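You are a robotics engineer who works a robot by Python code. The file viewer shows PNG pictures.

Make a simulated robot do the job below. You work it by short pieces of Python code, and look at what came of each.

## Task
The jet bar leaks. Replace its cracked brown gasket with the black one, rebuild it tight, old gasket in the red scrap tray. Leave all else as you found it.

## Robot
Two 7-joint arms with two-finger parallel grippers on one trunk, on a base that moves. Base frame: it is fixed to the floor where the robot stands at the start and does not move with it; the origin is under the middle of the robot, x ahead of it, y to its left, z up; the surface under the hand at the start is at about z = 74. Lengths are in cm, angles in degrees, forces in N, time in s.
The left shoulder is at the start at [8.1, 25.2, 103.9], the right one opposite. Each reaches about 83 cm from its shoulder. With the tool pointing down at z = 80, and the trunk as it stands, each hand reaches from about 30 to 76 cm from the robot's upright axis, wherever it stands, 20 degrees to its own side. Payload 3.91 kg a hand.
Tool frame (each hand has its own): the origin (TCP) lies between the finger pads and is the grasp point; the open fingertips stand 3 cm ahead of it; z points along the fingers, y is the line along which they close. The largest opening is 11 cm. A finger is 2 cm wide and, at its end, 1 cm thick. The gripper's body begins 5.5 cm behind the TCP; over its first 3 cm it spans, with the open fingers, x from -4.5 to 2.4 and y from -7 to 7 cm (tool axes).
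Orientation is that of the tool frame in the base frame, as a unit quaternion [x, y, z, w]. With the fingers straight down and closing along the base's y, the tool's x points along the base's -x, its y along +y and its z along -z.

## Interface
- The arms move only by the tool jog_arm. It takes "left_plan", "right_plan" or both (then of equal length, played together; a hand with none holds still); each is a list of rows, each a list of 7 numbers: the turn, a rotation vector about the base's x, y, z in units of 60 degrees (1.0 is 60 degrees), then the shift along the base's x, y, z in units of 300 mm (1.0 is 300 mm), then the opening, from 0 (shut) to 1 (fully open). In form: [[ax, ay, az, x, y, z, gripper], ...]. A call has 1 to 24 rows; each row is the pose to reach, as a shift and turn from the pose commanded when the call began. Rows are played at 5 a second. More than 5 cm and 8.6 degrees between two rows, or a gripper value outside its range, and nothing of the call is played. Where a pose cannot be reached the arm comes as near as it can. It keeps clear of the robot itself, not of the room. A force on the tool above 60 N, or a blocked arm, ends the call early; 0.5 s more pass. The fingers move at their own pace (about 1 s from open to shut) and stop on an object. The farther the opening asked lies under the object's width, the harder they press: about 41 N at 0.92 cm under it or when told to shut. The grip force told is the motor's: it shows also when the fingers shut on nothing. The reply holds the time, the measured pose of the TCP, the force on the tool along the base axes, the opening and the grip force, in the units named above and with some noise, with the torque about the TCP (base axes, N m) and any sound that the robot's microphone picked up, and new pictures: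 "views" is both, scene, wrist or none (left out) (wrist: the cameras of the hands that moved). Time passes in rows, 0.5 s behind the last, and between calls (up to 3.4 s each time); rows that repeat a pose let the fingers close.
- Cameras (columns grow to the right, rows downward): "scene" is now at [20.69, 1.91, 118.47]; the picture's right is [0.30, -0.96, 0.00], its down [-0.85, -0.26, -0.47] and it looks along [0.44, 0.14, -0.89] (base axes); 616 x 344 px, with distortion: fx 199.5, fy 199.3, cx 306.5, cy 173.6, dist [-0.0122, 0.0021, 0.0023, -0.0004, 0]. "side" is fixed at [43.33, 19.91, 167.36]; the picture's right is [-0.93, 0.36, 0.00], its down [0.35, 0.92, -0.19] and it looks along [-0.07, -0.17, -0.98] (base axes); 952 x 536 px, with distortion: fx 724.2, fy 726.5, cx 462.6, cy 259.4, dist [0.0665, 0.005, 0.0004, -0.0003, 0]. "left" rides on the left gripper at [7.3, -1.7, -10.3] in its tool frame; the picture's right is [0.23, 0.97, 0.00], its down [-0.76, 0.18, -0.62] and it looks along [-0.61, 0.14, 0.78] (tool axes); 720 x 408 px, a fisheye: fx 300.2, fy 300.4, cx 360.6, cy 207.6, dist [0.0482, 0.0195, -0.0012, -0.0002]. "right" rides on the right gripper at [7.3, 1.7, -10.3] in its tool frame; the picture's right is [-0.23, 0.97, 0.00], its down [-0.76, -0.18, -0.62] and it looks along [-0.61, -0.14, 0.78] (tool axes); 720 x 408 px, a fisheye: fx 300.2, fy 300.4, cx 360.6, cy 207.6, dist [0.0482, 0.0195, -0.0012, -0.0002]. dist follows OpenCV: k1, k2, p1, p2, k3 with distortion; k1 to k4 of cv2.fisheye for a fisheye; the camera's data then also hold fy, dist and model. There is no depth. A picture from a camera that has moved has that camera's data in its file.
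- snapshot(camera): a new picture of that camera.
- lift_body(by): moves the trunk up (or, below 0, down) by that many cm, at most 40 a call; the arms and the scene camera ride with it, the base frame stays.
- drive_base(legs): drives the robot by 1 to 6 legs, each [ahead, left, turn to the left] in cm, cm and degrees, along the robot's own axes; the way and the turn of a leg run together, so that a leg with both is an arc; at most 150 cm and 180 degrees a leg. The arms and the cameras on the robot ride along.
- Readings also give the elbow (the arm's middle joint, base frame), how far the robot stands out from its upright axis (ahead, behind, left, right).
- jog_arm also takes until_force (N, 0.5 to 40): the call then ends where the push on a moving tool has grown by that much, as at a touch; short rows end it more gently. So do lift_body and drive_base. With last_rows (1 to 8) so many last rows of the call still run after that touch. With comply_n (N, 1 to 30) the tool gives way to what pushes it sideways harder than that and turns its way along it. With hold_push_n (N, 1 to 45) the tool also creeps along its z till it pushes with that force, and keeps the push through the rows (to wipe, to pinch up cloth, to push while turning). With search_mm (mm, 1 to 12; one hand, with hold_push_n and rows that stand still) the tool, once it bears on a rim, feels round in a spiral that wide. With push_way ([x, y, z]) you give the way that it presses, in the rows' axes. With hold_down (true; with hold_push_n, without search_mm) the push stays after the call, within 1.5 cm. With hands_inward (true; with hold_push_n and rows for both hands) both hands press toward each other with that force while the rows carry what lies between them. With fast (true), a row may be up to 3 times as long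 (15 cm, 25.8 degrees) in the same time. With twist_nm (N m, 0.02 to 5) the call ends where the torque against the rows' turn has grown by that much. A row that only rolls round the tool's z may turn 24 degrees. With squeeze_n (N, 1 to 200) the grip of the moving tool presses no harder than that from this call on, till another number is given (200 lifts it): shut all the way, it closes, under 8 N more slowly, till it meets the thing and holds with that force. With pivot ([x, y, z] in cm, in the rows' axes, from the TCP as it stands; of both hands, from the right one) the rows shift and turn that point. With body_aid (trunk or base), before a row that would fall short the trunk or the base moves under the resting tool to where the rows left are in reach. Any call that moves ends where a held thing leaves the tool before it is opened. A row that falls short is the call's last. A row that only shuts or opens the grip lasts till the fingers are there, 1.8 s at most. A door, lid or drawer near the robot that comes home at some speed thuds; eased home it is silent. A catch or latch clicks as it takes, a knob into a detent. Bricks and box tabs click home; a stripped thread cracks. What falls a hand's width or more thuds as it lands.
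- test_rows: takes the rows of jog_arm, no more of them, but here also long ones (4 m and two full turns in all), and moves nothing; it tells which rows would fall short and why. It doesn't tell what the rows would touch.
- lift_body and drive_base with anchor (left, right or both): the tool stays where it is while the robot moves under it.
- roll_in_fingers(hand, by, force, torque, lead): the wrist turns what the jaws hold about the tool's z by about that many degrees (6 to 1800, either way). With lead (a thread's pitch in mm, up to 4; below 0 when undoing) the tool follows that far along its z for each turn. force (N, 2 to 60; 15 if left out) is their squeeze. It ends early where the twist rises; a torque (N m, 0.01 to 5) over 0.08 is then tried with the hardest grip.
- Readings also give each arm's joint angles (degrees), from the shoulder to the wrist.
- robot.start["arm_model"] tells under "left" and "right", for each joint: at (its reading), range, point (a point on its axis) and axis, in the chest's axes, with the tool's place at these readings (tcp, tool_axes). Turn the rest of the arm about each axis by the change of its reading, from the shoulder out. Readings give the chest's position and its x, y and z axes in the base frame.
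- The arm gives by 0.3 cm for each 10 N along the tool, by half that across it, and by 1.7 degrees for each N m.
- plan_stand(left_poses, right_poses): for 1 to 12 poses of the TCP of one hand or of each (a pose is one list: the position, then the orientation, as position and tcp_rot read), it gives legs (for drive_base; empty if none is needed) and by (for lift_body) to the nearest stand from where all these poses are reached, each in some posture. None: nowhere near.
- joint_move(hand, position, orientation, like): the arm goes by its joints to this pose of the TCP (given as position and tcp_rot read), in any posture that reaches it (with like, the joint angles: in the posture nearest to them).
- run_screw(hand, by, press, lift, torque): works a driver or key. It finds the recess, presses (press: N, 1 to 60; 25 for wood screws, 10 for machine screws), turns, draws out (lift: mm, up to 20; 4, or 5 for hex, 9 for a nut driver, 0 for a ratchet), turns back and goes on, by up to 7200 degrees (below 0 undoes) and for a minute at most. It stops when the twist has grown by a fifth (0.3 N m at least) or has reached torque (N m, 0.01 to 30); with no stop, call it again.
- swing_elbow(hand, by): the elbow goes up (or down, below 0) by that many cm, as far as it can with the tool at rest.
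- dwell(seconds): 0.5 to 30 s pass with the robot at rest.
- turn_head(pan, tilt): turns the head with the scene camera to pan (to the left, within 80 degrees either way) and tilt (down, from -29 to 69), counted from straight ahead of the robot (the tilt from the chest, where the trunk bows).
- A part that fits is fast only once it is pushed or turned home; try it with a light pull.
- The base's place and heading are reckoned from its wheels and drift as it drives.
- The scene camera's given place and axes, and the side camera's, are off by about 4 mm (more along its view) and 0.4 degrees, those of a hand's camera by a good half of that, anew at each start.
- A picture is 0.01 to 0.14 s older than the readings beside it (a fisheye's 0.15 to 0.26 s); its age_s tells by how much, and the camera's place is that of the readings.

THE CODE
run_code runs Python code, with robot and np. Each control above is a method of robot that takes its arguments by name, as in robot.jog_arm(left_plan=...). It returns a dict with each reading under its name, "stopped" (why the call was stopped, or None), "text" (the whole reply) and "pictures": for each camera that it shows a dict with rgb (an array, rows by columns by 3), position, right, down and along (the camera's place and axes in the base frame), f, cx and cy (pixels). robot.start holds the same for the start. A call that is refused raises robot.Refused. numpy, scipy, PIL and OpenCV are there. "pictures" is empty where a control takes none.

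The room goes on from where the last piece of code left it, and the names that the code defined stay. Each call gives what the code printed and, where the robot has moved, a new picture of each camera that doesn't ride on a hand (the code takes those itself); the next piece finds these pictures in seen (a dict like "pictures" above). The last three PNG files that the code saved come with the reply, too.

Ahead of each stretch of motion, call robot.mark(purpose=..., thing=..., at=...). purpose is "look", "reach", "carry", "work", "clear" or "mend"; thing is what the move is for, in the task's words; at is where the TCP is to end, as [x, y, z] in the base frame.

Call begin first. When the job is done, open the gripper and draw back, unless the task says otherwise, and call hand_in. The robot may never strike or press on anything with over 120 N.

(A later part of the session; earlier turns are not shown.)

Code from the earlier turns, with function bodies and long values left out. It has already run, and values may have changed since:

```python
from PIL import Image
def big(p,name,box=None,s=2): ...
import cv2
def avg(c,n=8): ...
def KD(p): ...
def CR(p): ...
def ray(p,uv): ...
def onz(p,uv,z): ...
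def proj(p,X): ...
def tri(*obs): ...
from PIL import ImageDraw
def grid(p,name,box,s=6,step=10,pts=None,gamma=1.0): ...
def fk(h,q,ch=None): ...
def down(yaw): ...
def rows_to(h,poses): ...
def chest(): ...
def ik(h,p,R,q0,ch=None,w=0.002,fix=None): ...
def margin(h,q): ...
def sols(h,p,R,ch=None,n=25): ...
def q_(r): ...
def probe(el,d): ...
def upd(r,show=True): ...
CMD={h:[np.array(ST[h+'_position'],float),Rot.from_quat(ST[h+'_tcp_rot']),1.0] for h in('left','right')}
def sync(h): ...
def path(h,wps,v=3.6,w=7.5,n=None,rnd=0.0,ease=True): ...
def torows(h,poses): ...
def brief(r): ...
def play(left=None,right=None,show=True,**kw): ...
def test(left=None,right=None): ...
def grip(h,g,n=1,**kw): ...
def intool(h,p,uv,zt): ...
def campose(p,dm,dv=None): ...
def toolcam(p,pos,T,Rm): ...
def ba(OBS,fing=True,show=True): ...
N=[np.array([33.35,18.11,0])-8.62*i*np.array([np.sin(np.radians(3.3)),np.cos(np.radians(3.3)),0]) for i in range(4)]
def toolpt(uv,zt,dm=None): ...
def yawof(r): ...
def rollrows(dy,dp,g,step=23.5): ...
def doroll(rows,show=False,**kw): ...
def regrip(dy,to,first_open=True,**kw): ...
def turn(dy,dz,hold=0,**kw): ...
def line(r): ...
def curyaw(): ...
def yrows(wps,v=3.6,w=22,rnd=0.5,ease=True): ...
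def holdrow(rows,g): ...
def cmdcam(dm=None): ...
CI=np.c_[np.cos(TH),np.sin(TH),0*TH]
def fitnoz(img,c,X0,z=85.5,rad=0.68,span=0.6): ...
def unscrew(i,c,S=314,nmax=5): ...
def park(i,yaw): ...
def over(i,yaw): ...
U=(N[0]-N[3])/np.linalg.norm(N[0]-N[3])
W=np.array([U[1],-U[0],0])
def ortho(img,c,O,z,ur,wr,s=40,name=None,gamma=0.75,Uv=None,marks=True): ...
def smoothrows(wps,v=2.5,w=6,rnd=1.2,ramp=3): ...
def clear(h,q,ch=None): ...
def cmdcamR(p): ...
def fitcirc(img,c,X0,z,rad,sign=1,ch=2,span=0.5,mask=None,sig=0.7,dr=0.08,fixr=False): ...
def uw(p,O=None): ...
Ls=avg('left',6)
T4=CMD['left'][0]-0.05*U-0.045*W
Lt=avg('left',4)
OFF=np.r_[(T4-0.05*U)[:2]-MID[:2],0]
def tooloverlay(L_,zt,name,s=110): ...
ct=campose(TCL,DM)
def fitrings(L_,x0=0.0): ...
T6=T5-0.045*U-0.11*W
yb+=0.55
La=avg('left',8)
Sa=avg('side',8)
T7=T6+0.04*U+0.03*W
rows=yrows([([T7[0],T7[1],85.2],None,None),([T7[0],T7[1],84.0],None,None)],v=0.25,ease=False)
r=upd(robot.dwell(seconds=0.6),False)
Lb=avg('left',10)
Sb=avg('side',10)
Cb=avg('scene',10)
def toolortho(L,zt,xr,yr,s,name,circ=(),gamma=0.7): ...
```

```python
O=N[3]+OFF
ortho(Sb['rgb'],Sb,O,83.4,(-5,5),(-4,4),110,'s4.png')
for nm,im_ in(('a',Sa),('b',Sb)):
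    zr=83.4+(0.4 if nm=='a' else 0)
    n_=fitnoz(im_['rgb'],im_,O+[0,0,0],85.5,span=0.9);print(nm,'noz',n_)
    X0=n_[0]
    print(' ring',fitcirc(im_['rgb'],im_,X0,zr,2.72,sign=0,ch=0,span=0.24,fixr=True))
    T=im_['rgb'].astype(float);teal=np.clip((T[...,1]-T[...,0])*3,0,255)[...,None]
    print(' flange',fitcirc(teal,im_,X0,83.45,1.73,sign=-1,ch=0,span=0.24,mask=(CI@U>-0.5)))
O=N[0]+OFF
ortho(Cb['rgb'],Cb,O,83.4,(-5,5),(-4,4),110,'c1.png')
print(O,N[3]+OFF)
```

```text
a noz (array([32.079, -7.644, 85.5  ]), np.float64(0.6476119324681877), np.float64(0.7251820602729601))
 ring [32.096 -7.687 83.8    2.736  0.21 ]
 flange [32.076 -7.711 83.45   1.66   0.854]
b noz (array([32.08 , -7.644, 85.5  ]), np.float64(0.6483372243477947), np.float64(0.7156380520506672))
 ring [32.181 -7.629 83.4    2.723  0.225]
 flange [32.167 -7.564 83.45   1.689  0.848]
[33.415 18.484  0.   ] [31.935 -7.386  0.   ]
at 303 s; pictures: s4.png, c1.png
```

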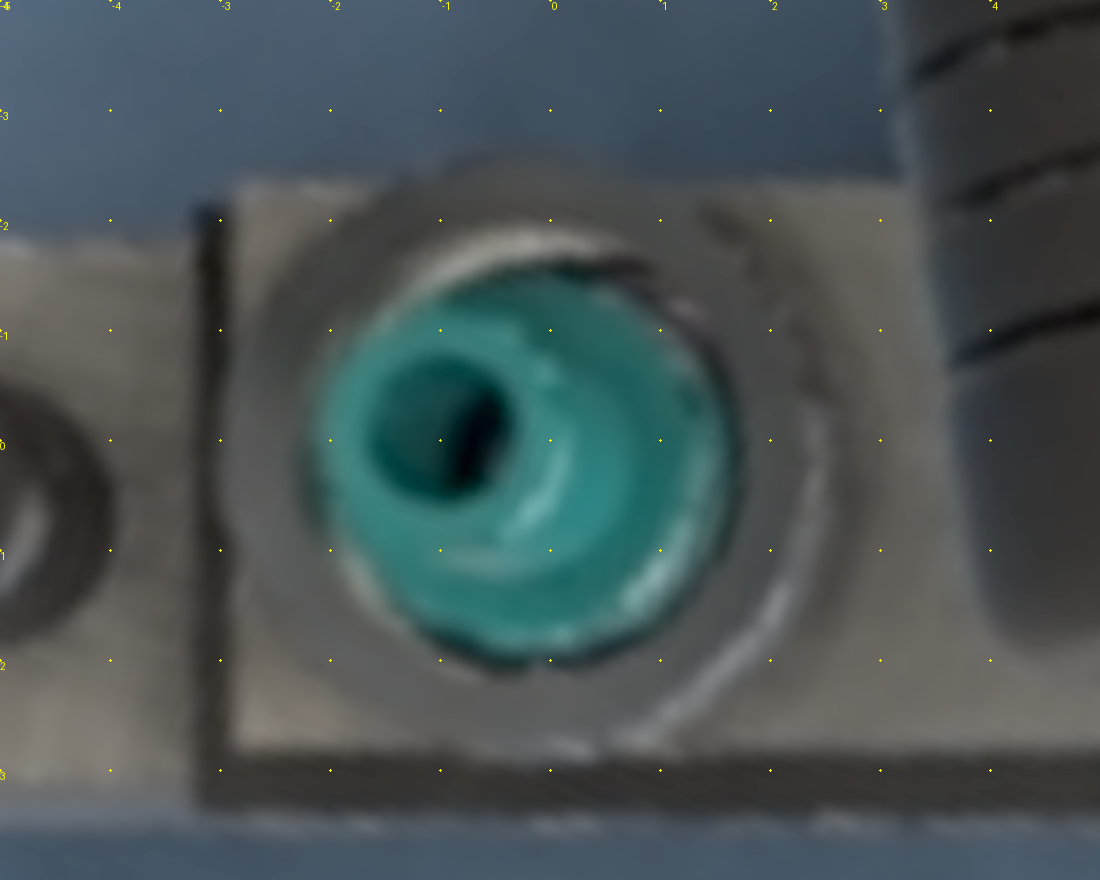

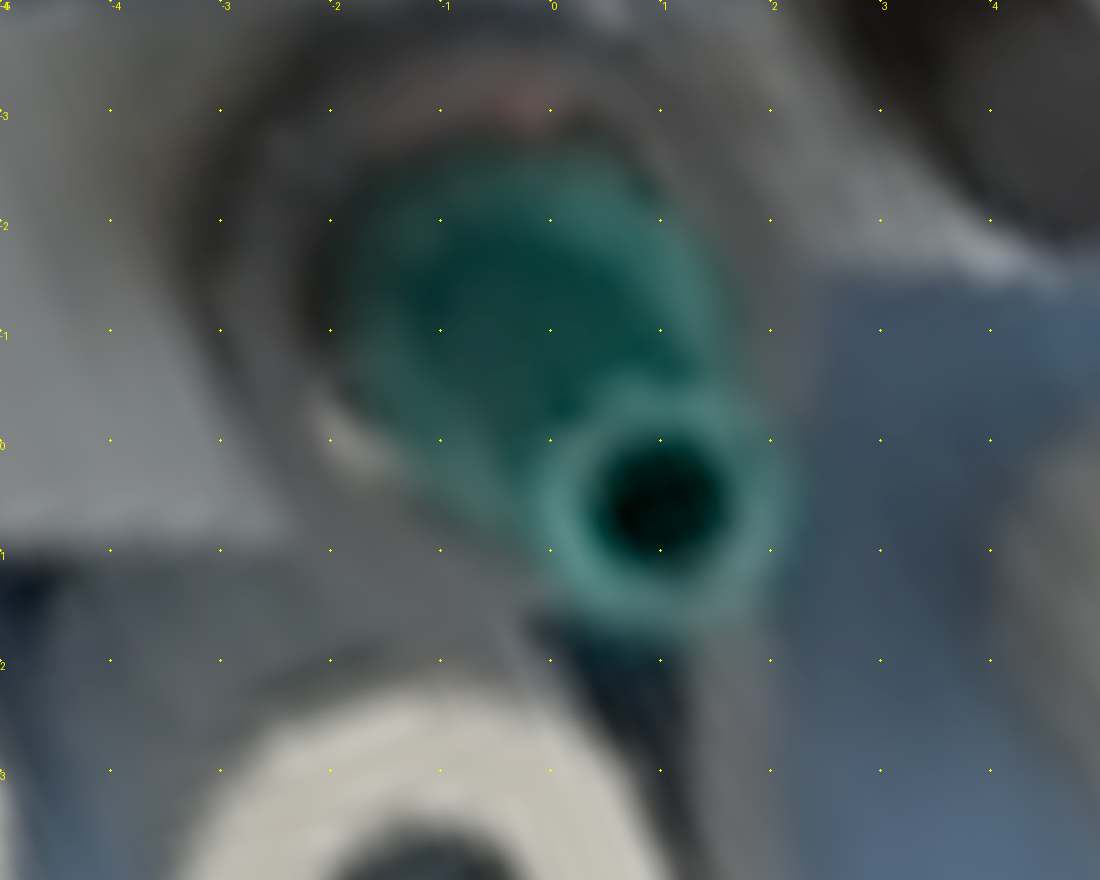

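```python
print(T4,T6,T7,(T7-T4)@U,(T7-T4)@W)
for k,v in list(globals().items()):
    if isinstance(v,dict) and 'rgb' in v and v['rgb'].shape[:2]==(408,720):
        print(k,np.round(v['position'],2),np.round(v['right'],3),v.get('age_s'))
```

```text
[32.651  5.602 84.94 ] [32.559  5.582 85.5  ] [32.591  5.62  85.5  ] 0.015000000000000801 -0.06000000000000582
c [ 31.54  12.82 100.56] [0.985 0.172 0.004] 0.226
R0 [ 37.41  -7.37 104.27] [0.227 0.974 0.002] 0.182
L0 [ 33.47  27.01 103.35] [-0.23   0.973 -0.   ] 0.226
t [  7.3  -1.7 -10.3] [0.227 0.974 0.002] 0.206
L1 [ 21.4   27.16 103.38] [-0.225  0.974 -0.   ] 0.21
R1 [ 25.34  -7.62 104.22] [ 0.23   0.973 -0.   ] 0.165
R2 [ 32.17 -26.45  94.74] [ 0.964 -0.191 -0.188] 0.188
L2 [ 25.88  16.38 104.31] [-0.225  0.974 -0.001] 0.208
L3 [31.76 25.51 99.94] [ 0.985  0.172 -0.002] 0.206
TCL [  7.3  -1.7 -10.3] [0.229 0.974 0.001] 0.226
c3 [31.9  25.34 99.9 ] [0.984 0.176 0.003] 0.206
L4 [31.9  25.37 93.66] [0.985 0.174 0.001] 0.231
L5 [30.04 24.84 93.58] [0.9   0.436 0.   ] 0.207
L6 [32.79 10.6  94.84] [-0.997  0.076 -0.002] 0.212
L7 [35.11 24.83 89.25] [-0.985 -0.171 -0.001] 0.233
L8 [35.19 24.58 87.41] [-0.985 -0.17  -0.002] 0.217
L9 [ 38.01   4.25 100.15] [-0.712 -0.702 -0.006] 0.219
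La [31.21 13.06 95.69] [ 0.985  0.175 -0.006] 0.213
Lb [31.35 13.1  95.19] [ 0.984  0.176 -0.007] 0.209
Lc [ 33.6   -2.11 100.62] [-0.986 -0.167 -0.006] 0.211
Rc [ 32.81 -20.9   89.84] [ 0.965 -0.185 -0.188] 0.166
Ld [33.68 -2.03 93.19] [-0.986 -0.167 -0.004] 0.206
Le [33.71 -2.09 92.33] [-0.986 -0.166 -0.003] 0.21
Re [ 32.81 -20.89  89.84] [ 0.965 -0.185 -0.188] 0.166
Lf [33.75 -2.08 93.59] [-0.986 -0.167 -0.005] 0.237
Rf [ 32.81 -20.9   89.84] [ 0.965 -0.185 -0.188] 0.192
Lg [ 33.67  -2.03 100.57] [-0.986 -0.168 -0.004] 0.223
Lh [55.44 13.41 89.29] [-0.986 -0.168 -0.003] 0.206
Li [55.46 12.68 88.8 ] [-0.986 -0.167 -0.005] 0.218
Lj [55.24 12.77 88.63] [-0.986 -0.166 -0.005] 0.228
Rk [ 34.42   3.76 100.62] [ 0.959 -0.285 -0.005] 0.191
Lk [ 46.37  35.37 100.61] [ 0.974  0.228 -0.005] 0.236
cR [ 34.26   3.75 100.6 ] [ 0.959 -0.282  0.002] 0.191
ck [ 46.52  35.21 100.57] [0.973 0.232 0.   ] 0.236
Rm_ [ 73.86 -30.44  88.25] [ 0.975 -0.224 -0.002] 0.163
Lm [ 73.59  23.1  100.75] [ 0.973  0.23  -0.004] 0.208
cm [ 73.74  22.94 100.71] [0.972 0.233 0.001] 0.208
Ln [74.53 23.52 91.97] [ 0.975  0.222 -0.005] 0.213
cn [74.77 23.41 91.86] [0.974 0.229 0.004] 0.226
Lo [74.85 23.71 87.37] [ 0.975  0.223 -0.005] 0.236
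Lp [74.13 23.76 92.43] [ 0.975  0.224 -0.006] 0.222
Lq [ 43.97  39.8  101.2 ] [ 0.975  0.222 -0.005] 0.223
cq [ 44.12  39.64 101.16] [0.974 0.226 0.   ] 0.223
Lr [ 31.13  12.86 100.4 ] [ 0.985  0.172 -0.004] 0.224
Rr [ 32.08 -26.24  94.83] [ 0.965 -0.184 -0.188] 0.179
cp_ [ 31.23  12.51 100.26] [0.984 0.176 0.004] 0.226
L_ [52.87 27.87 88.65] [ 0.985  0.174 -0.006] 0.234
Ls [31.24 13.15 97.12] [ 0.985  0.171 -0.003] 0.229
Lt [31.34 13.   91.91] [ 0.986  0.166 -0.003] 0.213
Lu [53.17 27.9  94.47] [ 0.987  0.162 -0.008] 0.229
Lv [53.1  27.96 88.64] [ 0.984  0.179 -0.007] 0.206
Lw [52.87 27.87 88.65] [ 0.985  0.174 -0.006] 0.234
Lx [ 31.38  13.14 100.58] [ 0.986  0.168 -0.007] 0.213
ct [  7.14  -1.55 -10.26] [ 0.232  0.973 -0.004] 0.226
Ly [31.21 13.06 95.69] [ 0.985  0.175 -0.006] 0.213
at 303 s; pictures: none, as the robot has not moved
```

```python
def teal(im): T=im.astype(float);return np.clip((T[...,1]-T[...,0])/(T[...,1]+15)*400,0,255)[...,None]
for nm,L_,zt in(('Lt',Lt,81.6),('Ls',Ls,86.85),('La',La,85.45),('Lb',Lb,84.95)):
    a=fitcirc(L_['rgb'],ct,[4.3,0.05],zt-85.5,1.11,sign=0,ch=1,span=0.24);b=fitcirc(L_['rgb'],ct,[4.3,0.05],zt-85.5,0.69,sign=1,ch=1,span=0.24)
    c2=fitcirc(teal(L_['rgb']),ct,[4.3,0.05],zt-83.45,1.72,sign=-1,ch=0,span=0.24,mask=abs(CI[:,1])>0.75,fixr=True)
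    c3=fitcirc(teal(L_['rgb']),ct,[-4.35,0.0],zt-83.45,1.72,sign=-1,ch=0,span=0.24,mask=(abs(CI[:,1])>0.85)&(CI[:,0]<0.1),fixr=True)
    print(nm,a,b,c2,c3,sep='\n  ')
toolortho(Lt,-1.85,(-7,7.5),(-3.5,3.5),80,'o1.png');toolortho(Lb,1.5,(-7,7.5),(-3.5,3.5),80,'o2.png')
```

```text
Lt
  [ 4.111 -0.032 -3.9    1.089  0.759]
  [ 4.185  0.016 -3.9    0.711  0.648]
  [ 4.14   0.023 -1.85   1.763  0.775]
  [-4.59 -0.24 -1.85  1.72  0.  ]
Ls
  [4.349 0.129 1.35  1.1   0.75 ]
  [4.281 0.113 1.35  0.697 0.77 ]
  [4.224 0.122 3.4   1.73  0.999]
  [-4.443  0.101  3.4    1.74   0.958]
La
  [ 4.308  0.133 -0.05   1.124  0.65 ]
  [ 4.266  0.12  -0.05   0.701  0.743]
  [4.191 0.178 2.    1.766 0.997]
  [-4.503  0.069  2.     1.762  0.995]
Lb
  [ 4.267  0.085 -0.55   1.117  0.693]
  [ 4.205  0.073 -0.55   0.707  0.746]
  [4.137 0.127 1.5   1.729 0.982]
  [-4.581  0.039  1.5    1.732  0.994]
at 303 s; pictures: o1.png, o2.png
```

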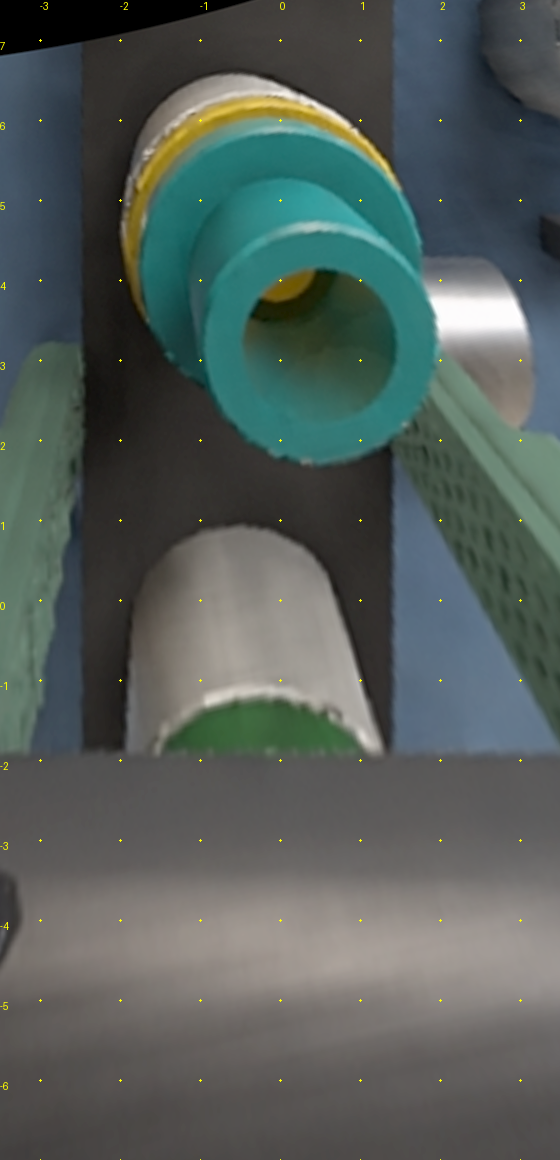

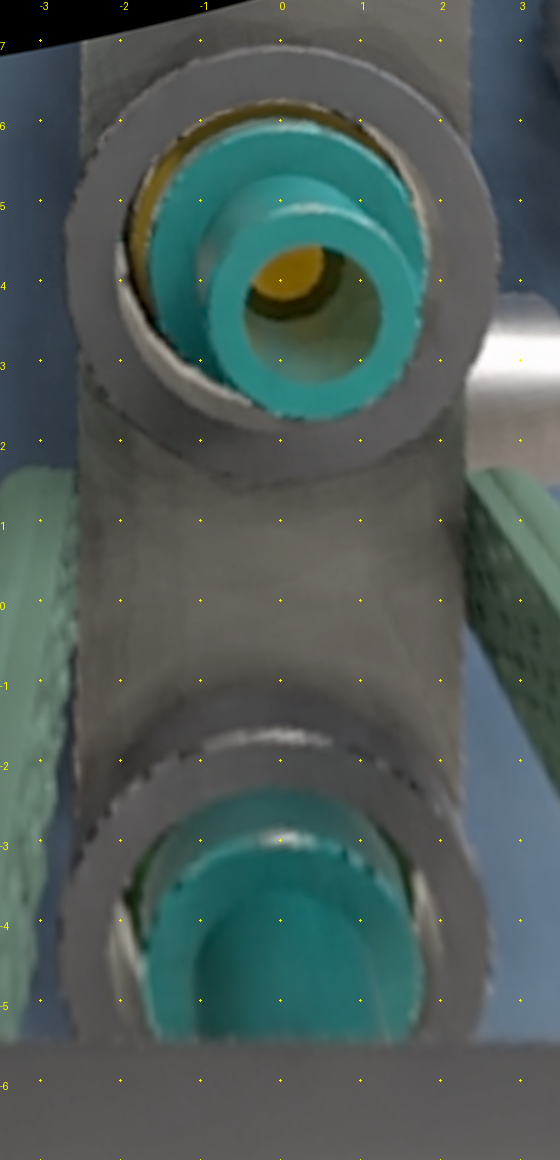

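```python
print(CMD['left'][0])
CMD['left'][0][:2]=T7[:2];CMD['left'][1]=down(yb);z0=CMD['left'][0][2]
T8=T7+0.07*W-0.015*U
rows=yrows([([T8[0],T8[1],z0+0.06],yb+0.1,None)],v=1,ease=False)
rows=rows+[[0,0,0.1/60,*((T8-T7)[:2]/30),(z-z0)/30,0.3] for z in (z0-0.1,z0-0.3,z0-0.5,z0-0.75,z0-1.0)]
rows=[[float(x) for x in r_] for r_ in rows]
r=doroll(rows,until_force=3);line(r)
Lc2=avg('left',8);big(Lc2,'Lb.png',box=(200,0,560,290),s=3)
```

```text
[32.68  5.51 84.98]
t=304.6 stopped=stopped in row 3 (left hand): the force on the tool changed by as much as was asked; the commanded pose now lies on the row's line, as far along as the tool got
left p=[32.75, 5.65, 84.9] yaw=-92.4 z=[-0.009, -0.003, -1.0] F=[0.0, -0.5, -4.1] T=[-0.02, -0.04, 0.01] gap=5.17 grip=40.7 q=[129.5, 23.6, -95.9, 109.0, 94.2, -84.8, -7.4]
right p=[30.7, -21.86, 82.84] yaw=-93.2 z=[0.044, 0.817, -0.574] F=[-0.1, 0.2, 0.3] T=[0.0, 0.01, 0.02] gap=8.23 grip=0.0 q=[104.0, 75.0, -85.6, 118.5, -50.9, 45.8, -68.1]
left joints allow a turn about the tool's z of: [160.0, -180.0]
stopped in row 3 (left hand): the force on the tool changed by as much as was asked; the commanded pose now lies on the row's line, as far along as the tool got
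t 304.6 p [32.75, 5.65, 84.9] yaw -92 F [0.0, -0.5, -4.1] T [-0.02, -0.04, 0.01] gap 5.17 q [129.5, 23.6, -95.9, 109.0, 94.2, -84.8, -7.4] RF [-0.1, 0.2, 0.3] stopped in row 3 (left hand): the force on the tool changed by as much as was asked; the commanded pose now lies on the row's line, as far along as the tool got []
at 305 s; pictures: scene, side, Lb.png
```

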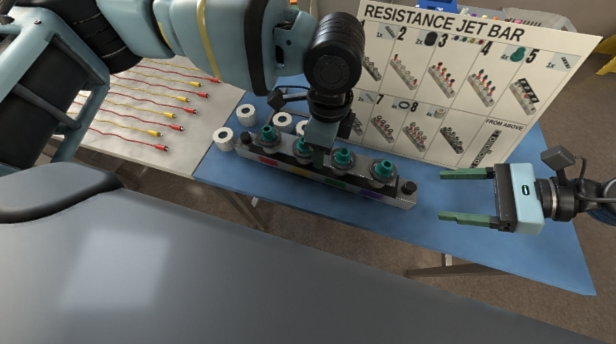

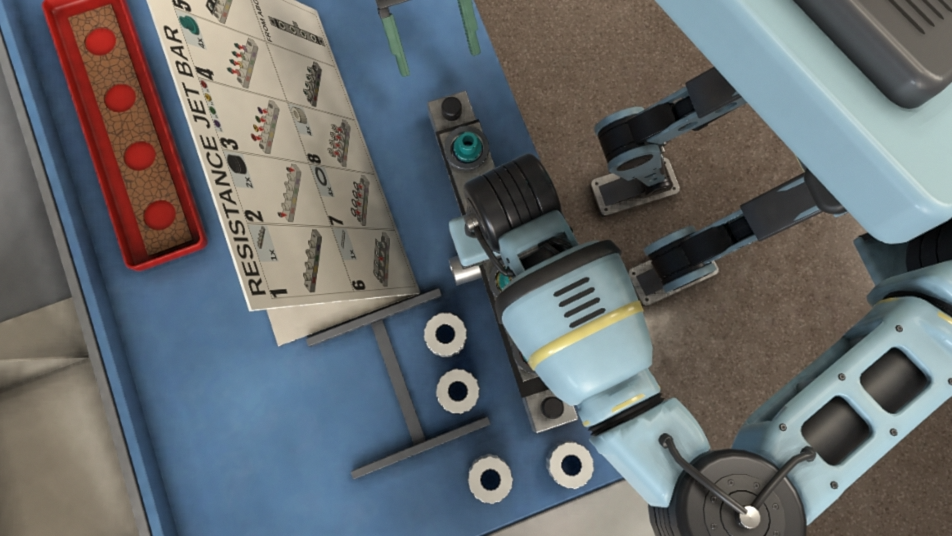

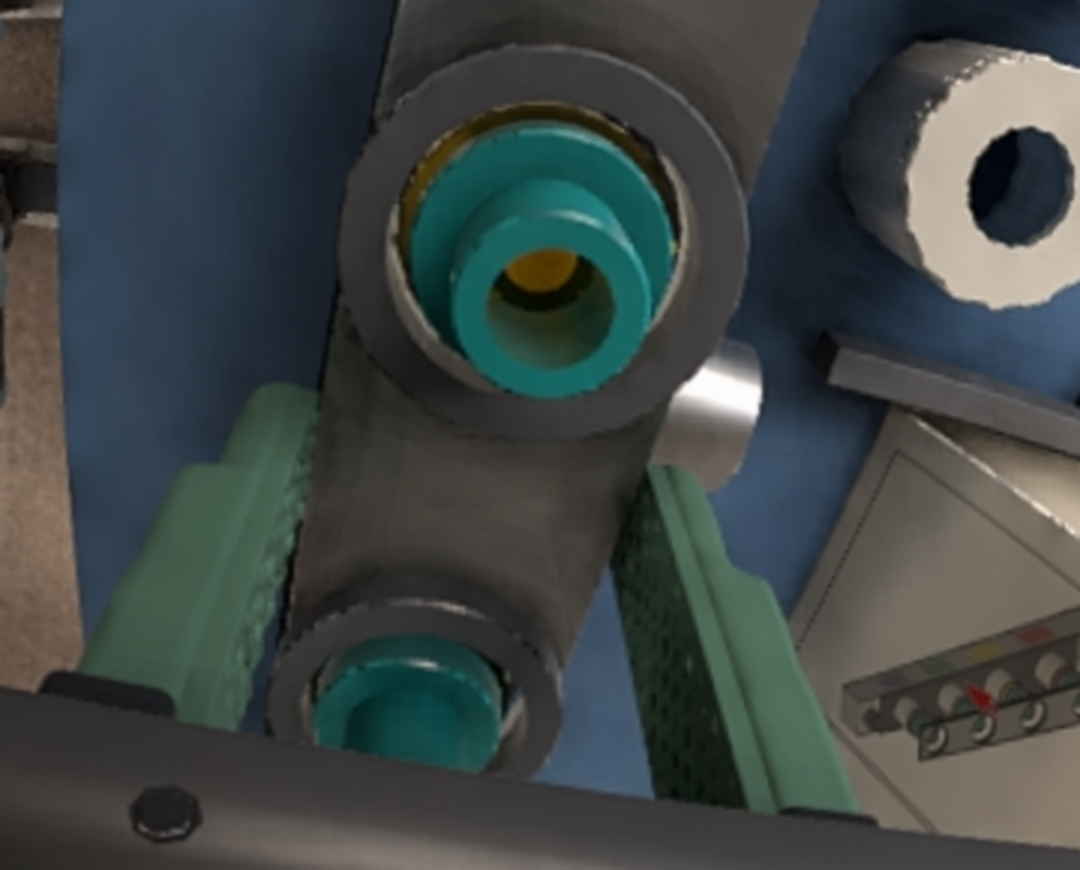

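```python
def meas(L_,zt):
    a=fitcirc(L_['rgb'],ct,[4.3,0.05],zt-85.5,1.11,sign=0,ch=1,span=0.24);b=fitcirc(L_['rgb'],ct,[4.3,0.05],zt-85.5,0.69,sign=1,ch=1,span=0.24)
    c2=fitcirc(teal(L_['rgb']),ct,[4.3,0.05],zt-83.45,1.72,sign=-1,ch=0,span=0.24,mask=abs(CI[:,1])>0.75,fixr=True)
    c3=fitcirc(teal(L_['rgb']),ct,[-4.35,0.0],zt-83.45,1.72,sign=-1,ch=0,span=0.24,mask=(abs(CI[:,1])>0.85)&(CI[:,0]<0.1),fixr=True)
    print(a,b,c2,c3,sep='\n')
Lc2=avg('left',12);Sc=avg('side',12)
meas(Lc2,84.92)
toolortho(Lc2,2.9,(1,8),(-3.5,3.5),140,'o1.png');toolortho(Lc2,2.9,(-7.5,-0.5),(-3.5,3.5),140,'o2.png')
ortho(Sc['rgb'],Sc,N[3]+OFF,83.4,(-5,5),(-4,4),110,'s4.png');0
```

```text
[ 4.226 -0.018 -0.58   1.118  0.705]
[ 4.173 -0.027 -0.58   0.701  0.733]
[4.124 0.047 1.47  1.724 0.991]
[-4.515 -0.144  1.47   1.719  0.994]
at 305 s; pictures: o1.png, o2.png, s4.png
```

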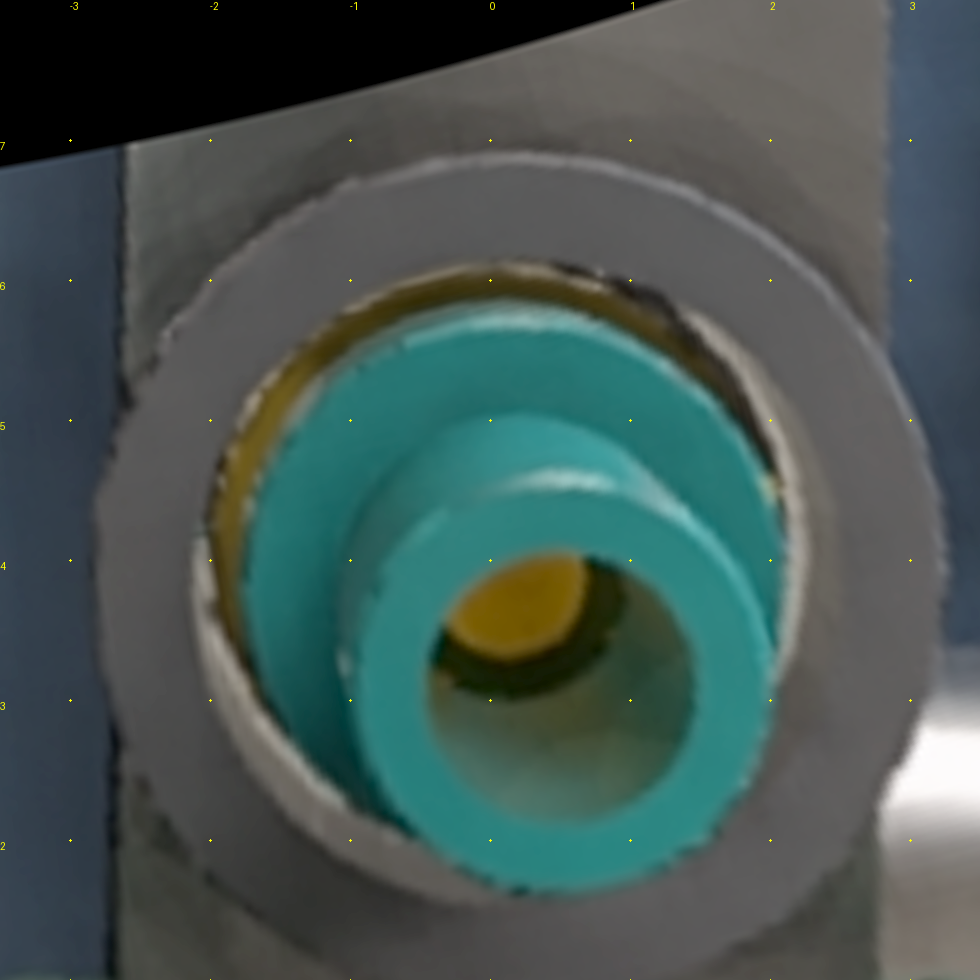

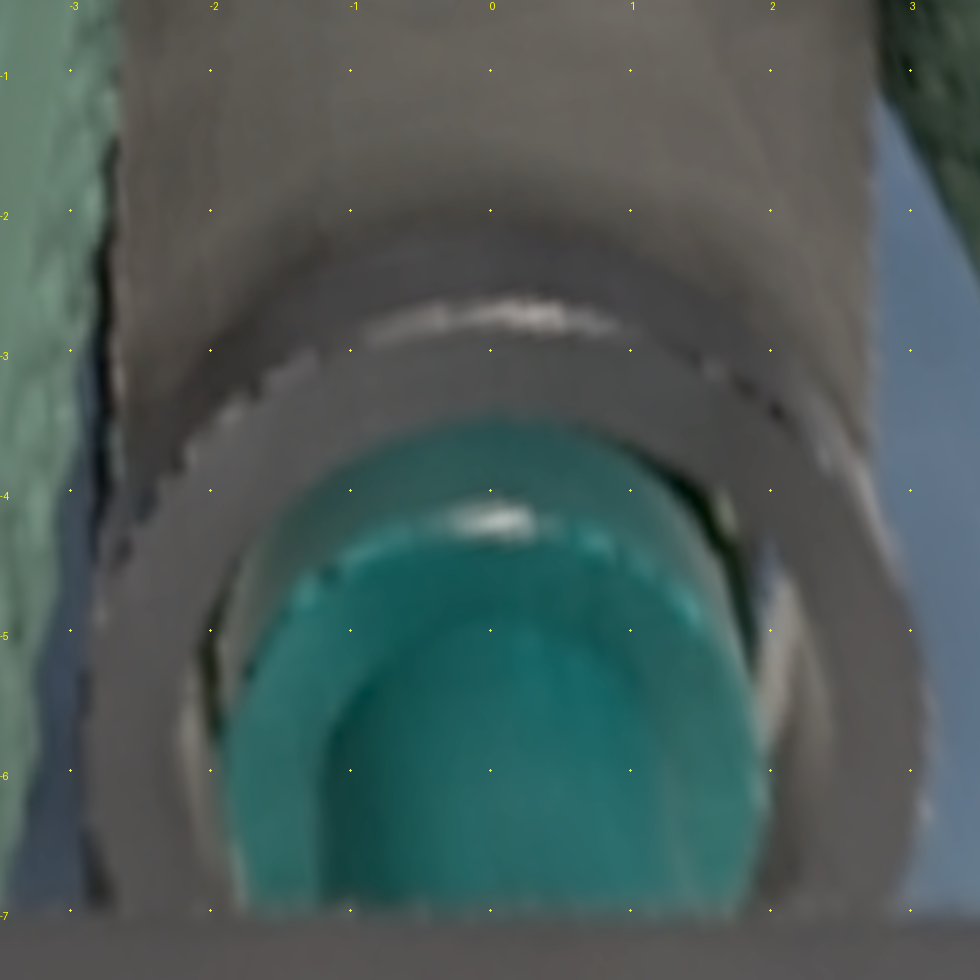

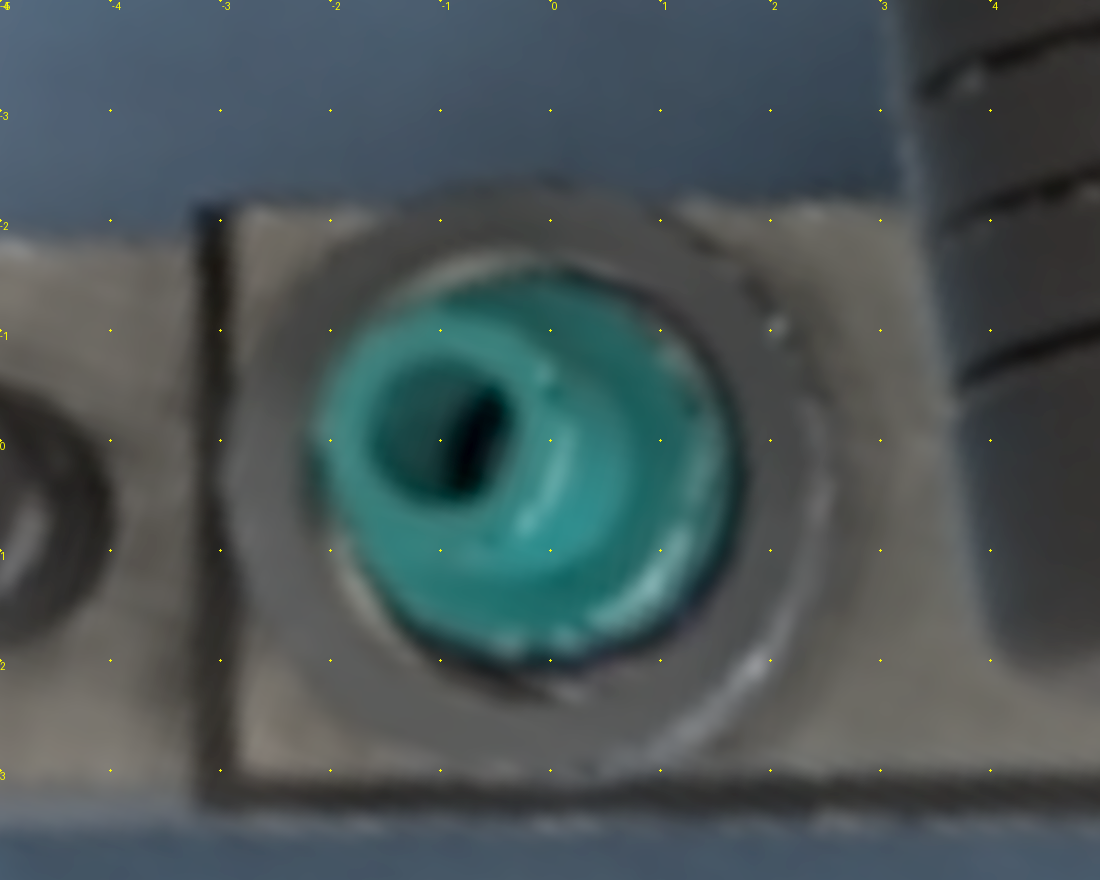

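```python
CMD['left'][0][:2]=T8[:2];CMD['left'][1]=down(yb+0.1)
d=-0.045*W-0.035*U
rows=[[0,0,float(a/60),float(d[0]*k/30),float(d[1]*k/30),float(z/30),0.3] for a,k,z in[(-0.15,0.6,-0.02),(-0.3,1,-0.05),(-0.42,1,-0.08),(-0.55,1,-0.09),(-0.65,1,-0.1),(-0.65,1,-0.1),(-0.65,1,-0.1)]]
r=doroll(rows);line(r);print(CMD['left'][0])
Ld2=avg('left',10);Sd=avg('side',10);meas(Ld2,84.87)
toolortho(Ld2,2.9,(1,8),(-3.5,3.5),140,'o1.png');ortho(Sd['rgb'],Sd,N[3]+OFF,83.4,(-5,5),(-4,4),110,'s4.png');0
```

```text
t 306.1 p [32.6, 5.56, 84.95] yaw -93 F [-0.54, 0.46, -0.29] T [-0.01, -0.01, -0.02] gap 5.17 q [129.4, 23.5, -95.9, 109.1, 94.1, -84.8, -7.7] RF [0.7, 0.2, 0.2] None []
[32.614  5.569 84.8  ]
[ 4.366  0.057 -0.63   1.104  0.725]
[ 4.298  0.039 -0.63   0.702  0.741]
[4.245 0.118 1.42  1.775 0.995]
[-4.479  0.013  1.42   1.694  0.995]
at 306 s; pictures: scene, side, o1.png, s4.png
```

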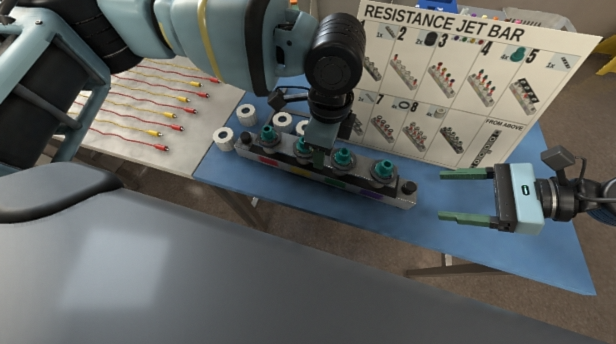

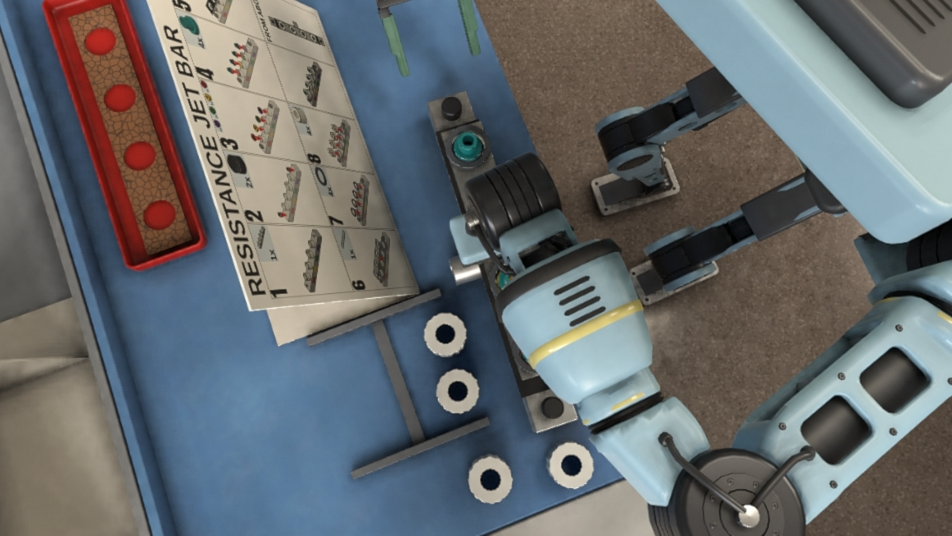

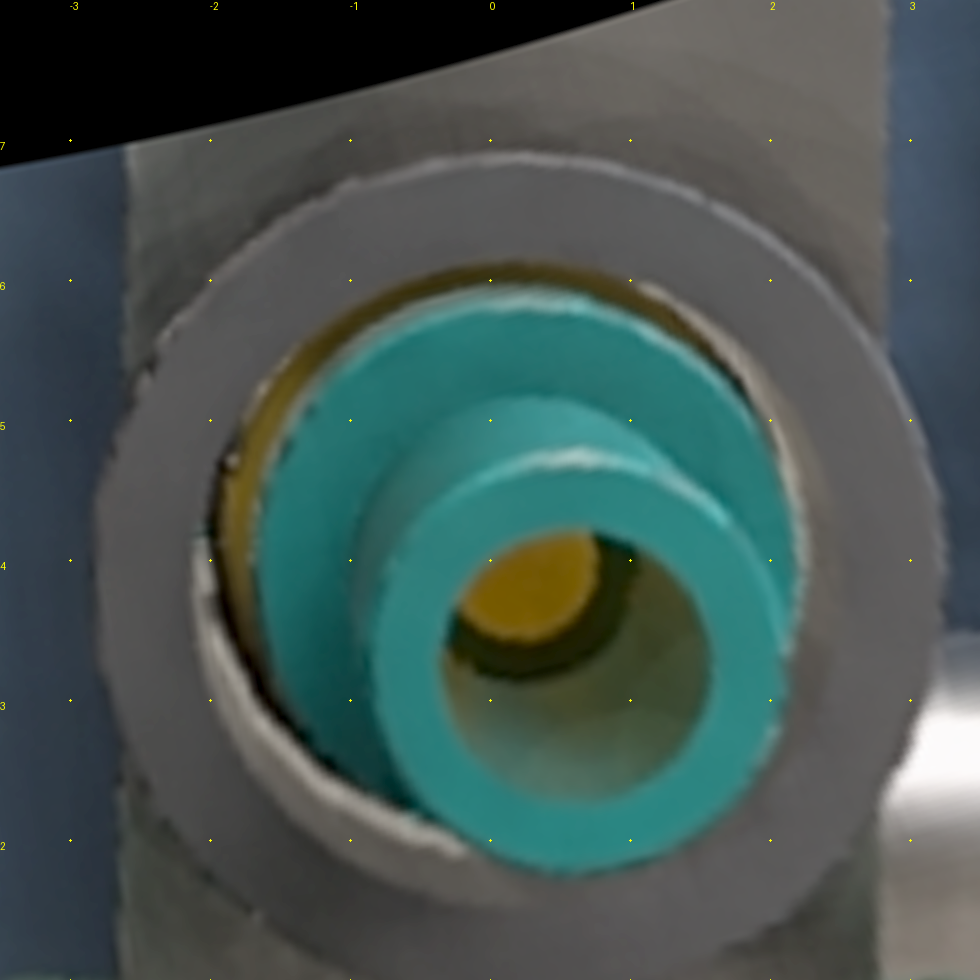

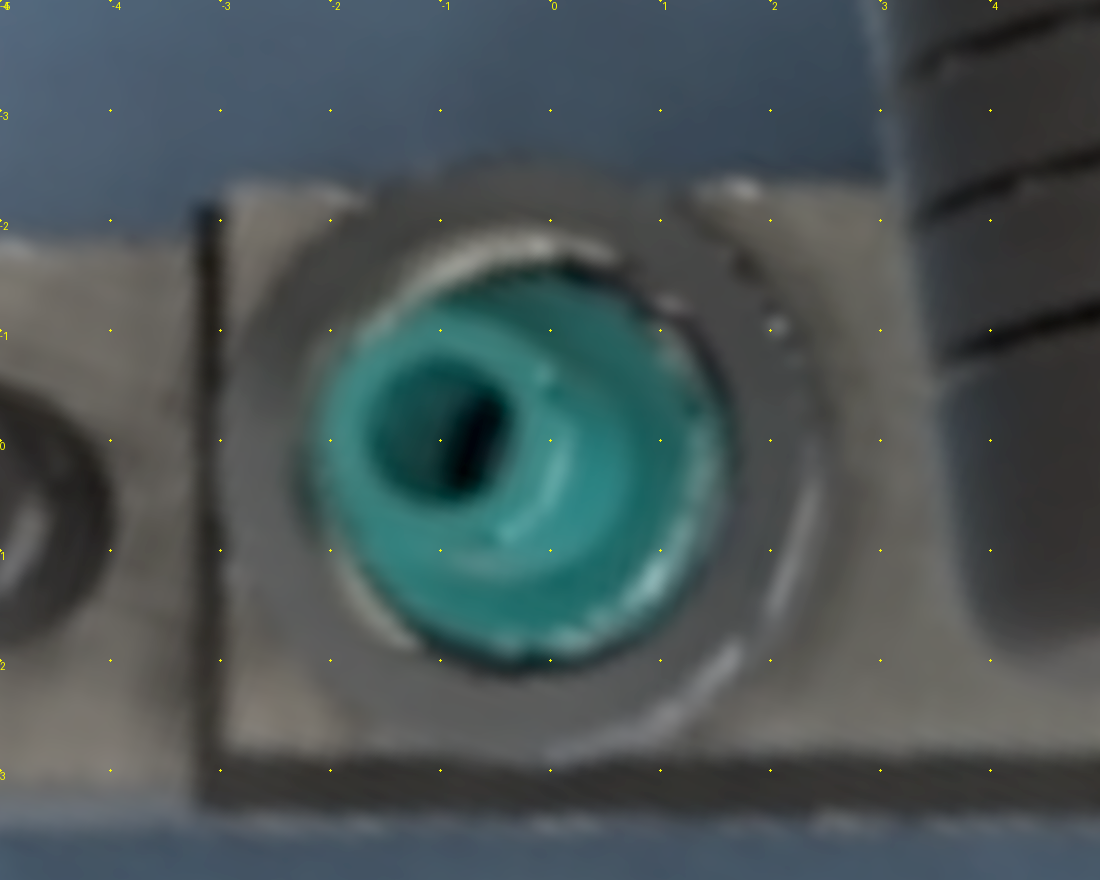

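```python
d=0.045*W+0.08*U
rows=[[0,0,0,float(d[0]*k/30),float(d[1]*k/30),0,0.3] for k in(0.35,0.7,1,1,1)]
r=doroll(rows);line(r);print(CMD['left'][0])
Le2=avg('left',10);Se=avg('side',10);meas(Le2,r['left_position'][2]-0.05)
toolortho(Le2,2.9,(1,8),(-3.5,3.5),140,'o1.png');ortho(Se['rgb'],Se,N[3]+OFF,83.4,(-5,5),(-4,4),110,'s4.png');0
```

```text
t 307.2 p [32.58, 5.61, 84.95] yaw -93 F [0.19, -1.0, -0.35] T [-0.02, -0.01, -0.01] gap 5.17 q [129.4, 23.6, -95.9, 109.2, 94.0, -84.8, -7.7] RF [-0.1, 0.1, 0.0] None []
[32.663  5.646 84.8  ]
[ 4.291  0.091 -0.6    1.112  0.693]
[ 4.235  0.069 -0.6    0.702  0.738]
[4.182 0.145 1.45  1.69  0.985]
[-4.509  0.03   1.45   1.718  0.996]
at 307 s; pictures: scene, side, o1.png, s4.png
```

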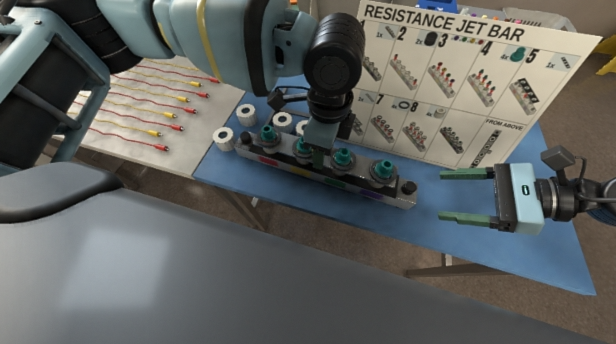

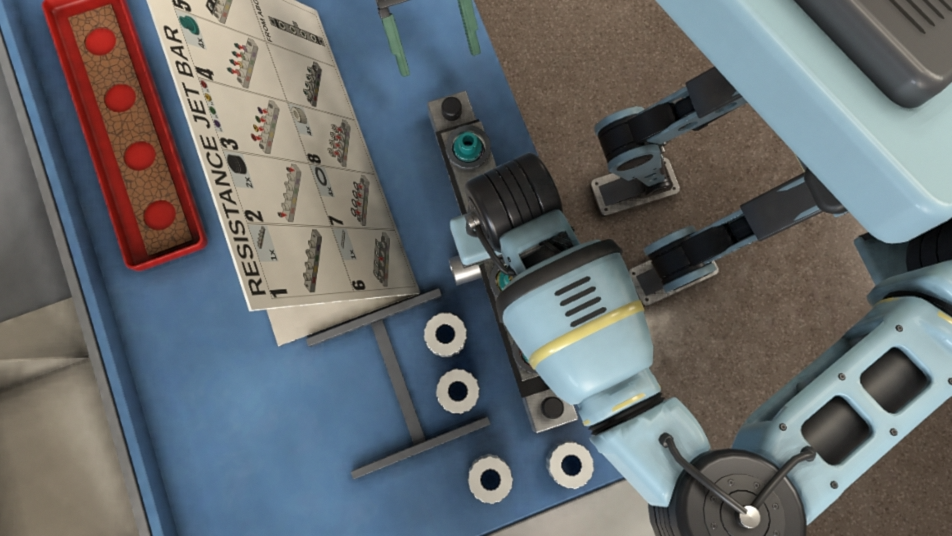

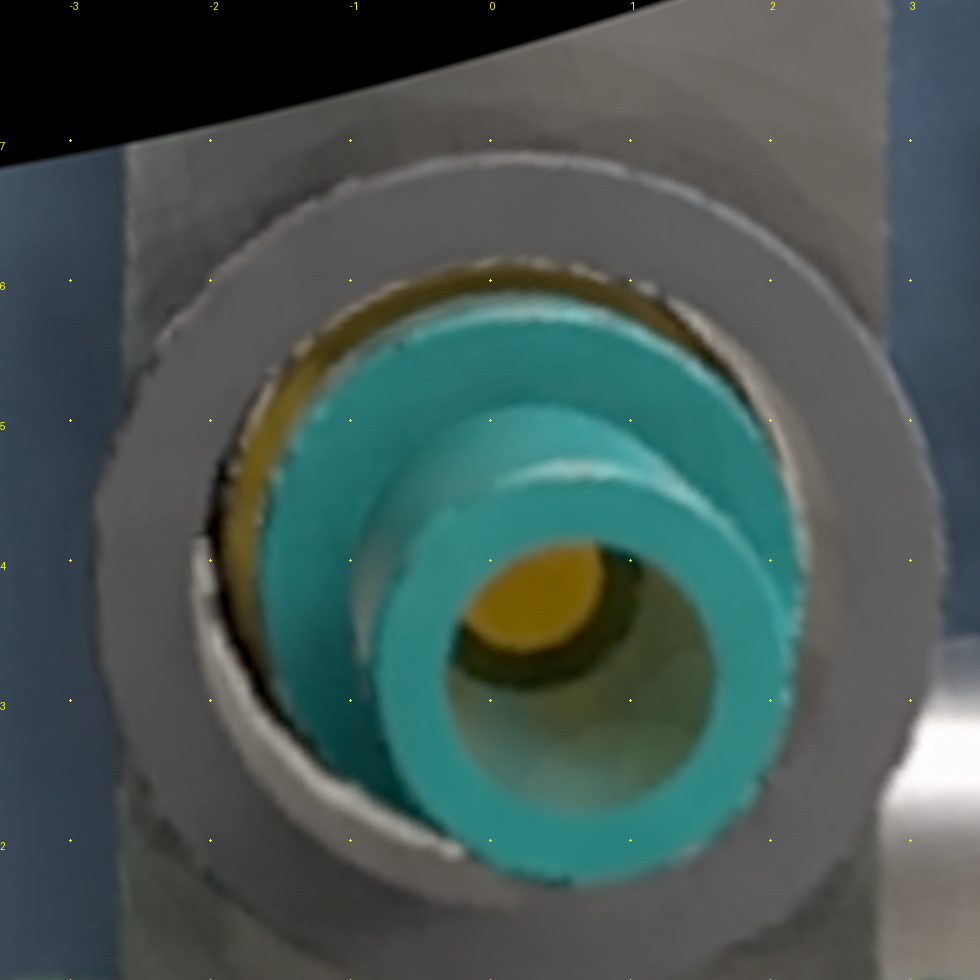

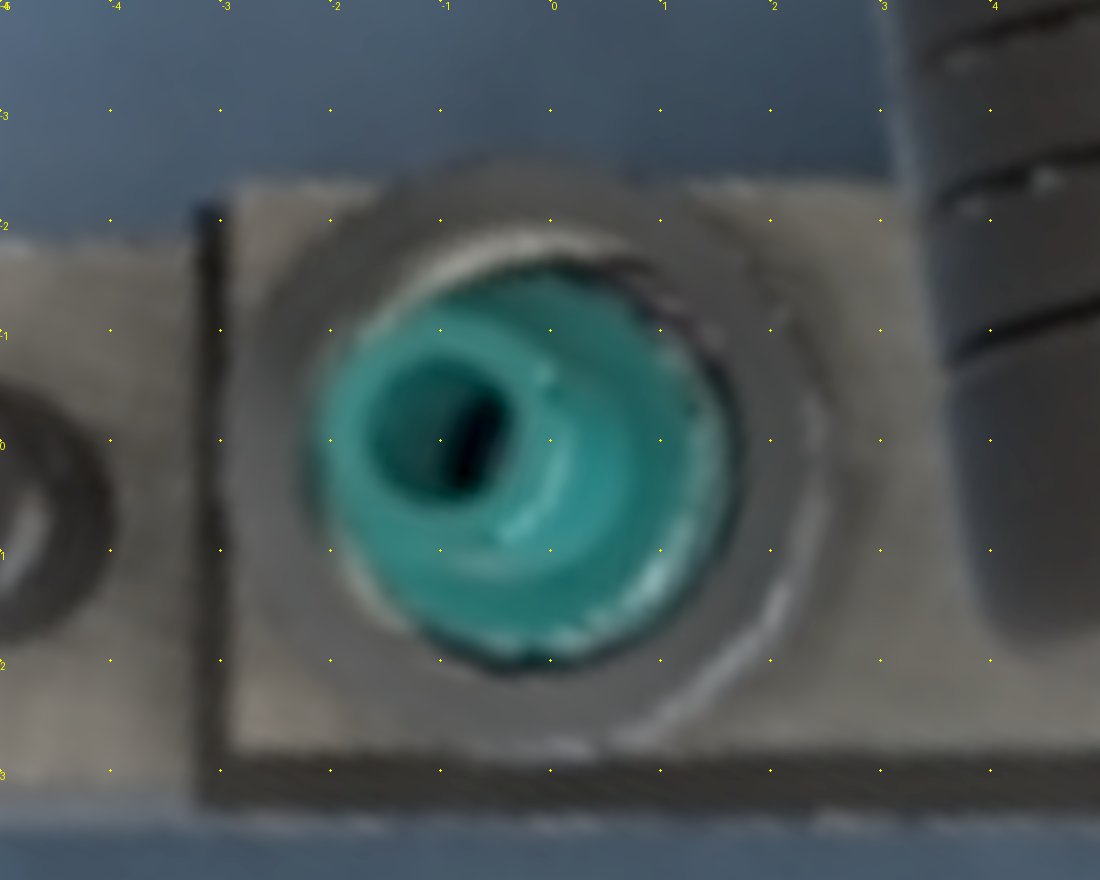

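```python
d=0.12*W
rows=[[0,0,0,float(d[0]*k/30),float(d[1]*k/30),0,0.3] for k in(0.35,0.7,1,1,1)]
r=doroll(rows);line(r);print(CMD['left'][0])
Le2=avg('left',10);Se=avg('side',10);meas(Le2,r['left_position'][2]-0.05)
toolortho(Le2,2.9,(1,8),(-3.5,3.5),140,'o1.png');ortho(Se['rgb'],Se,N[3]+OFF,83.4,(-5,5),(-4,4),110,'s4.png');0
```

```text
t 308.4 p [32.56, 5.51, 84.57] yaw -93 F [-0.82, 0.7, -5.03] T [-0.01, 0.05, 0.26] gap 5.17 q [129.2, 23.5, -96.0, 108.8, 94.1, -84.8, -8.0] RF [-0.1, 0.0, 0.5] None []
[32.783  5.639 84.8  ]
[ 4.249 -0.071 -0.98   1.098  0.746]
[ 4.191 -0.074 -0.98   0.687  0.722]
[ 4.072 -0.004  1.07   1.714  0.996]
[-4.159 -0.112  1.07   1.751  0.979]
at 308 s; pictures: scene, side, o1.png, s4.png
```

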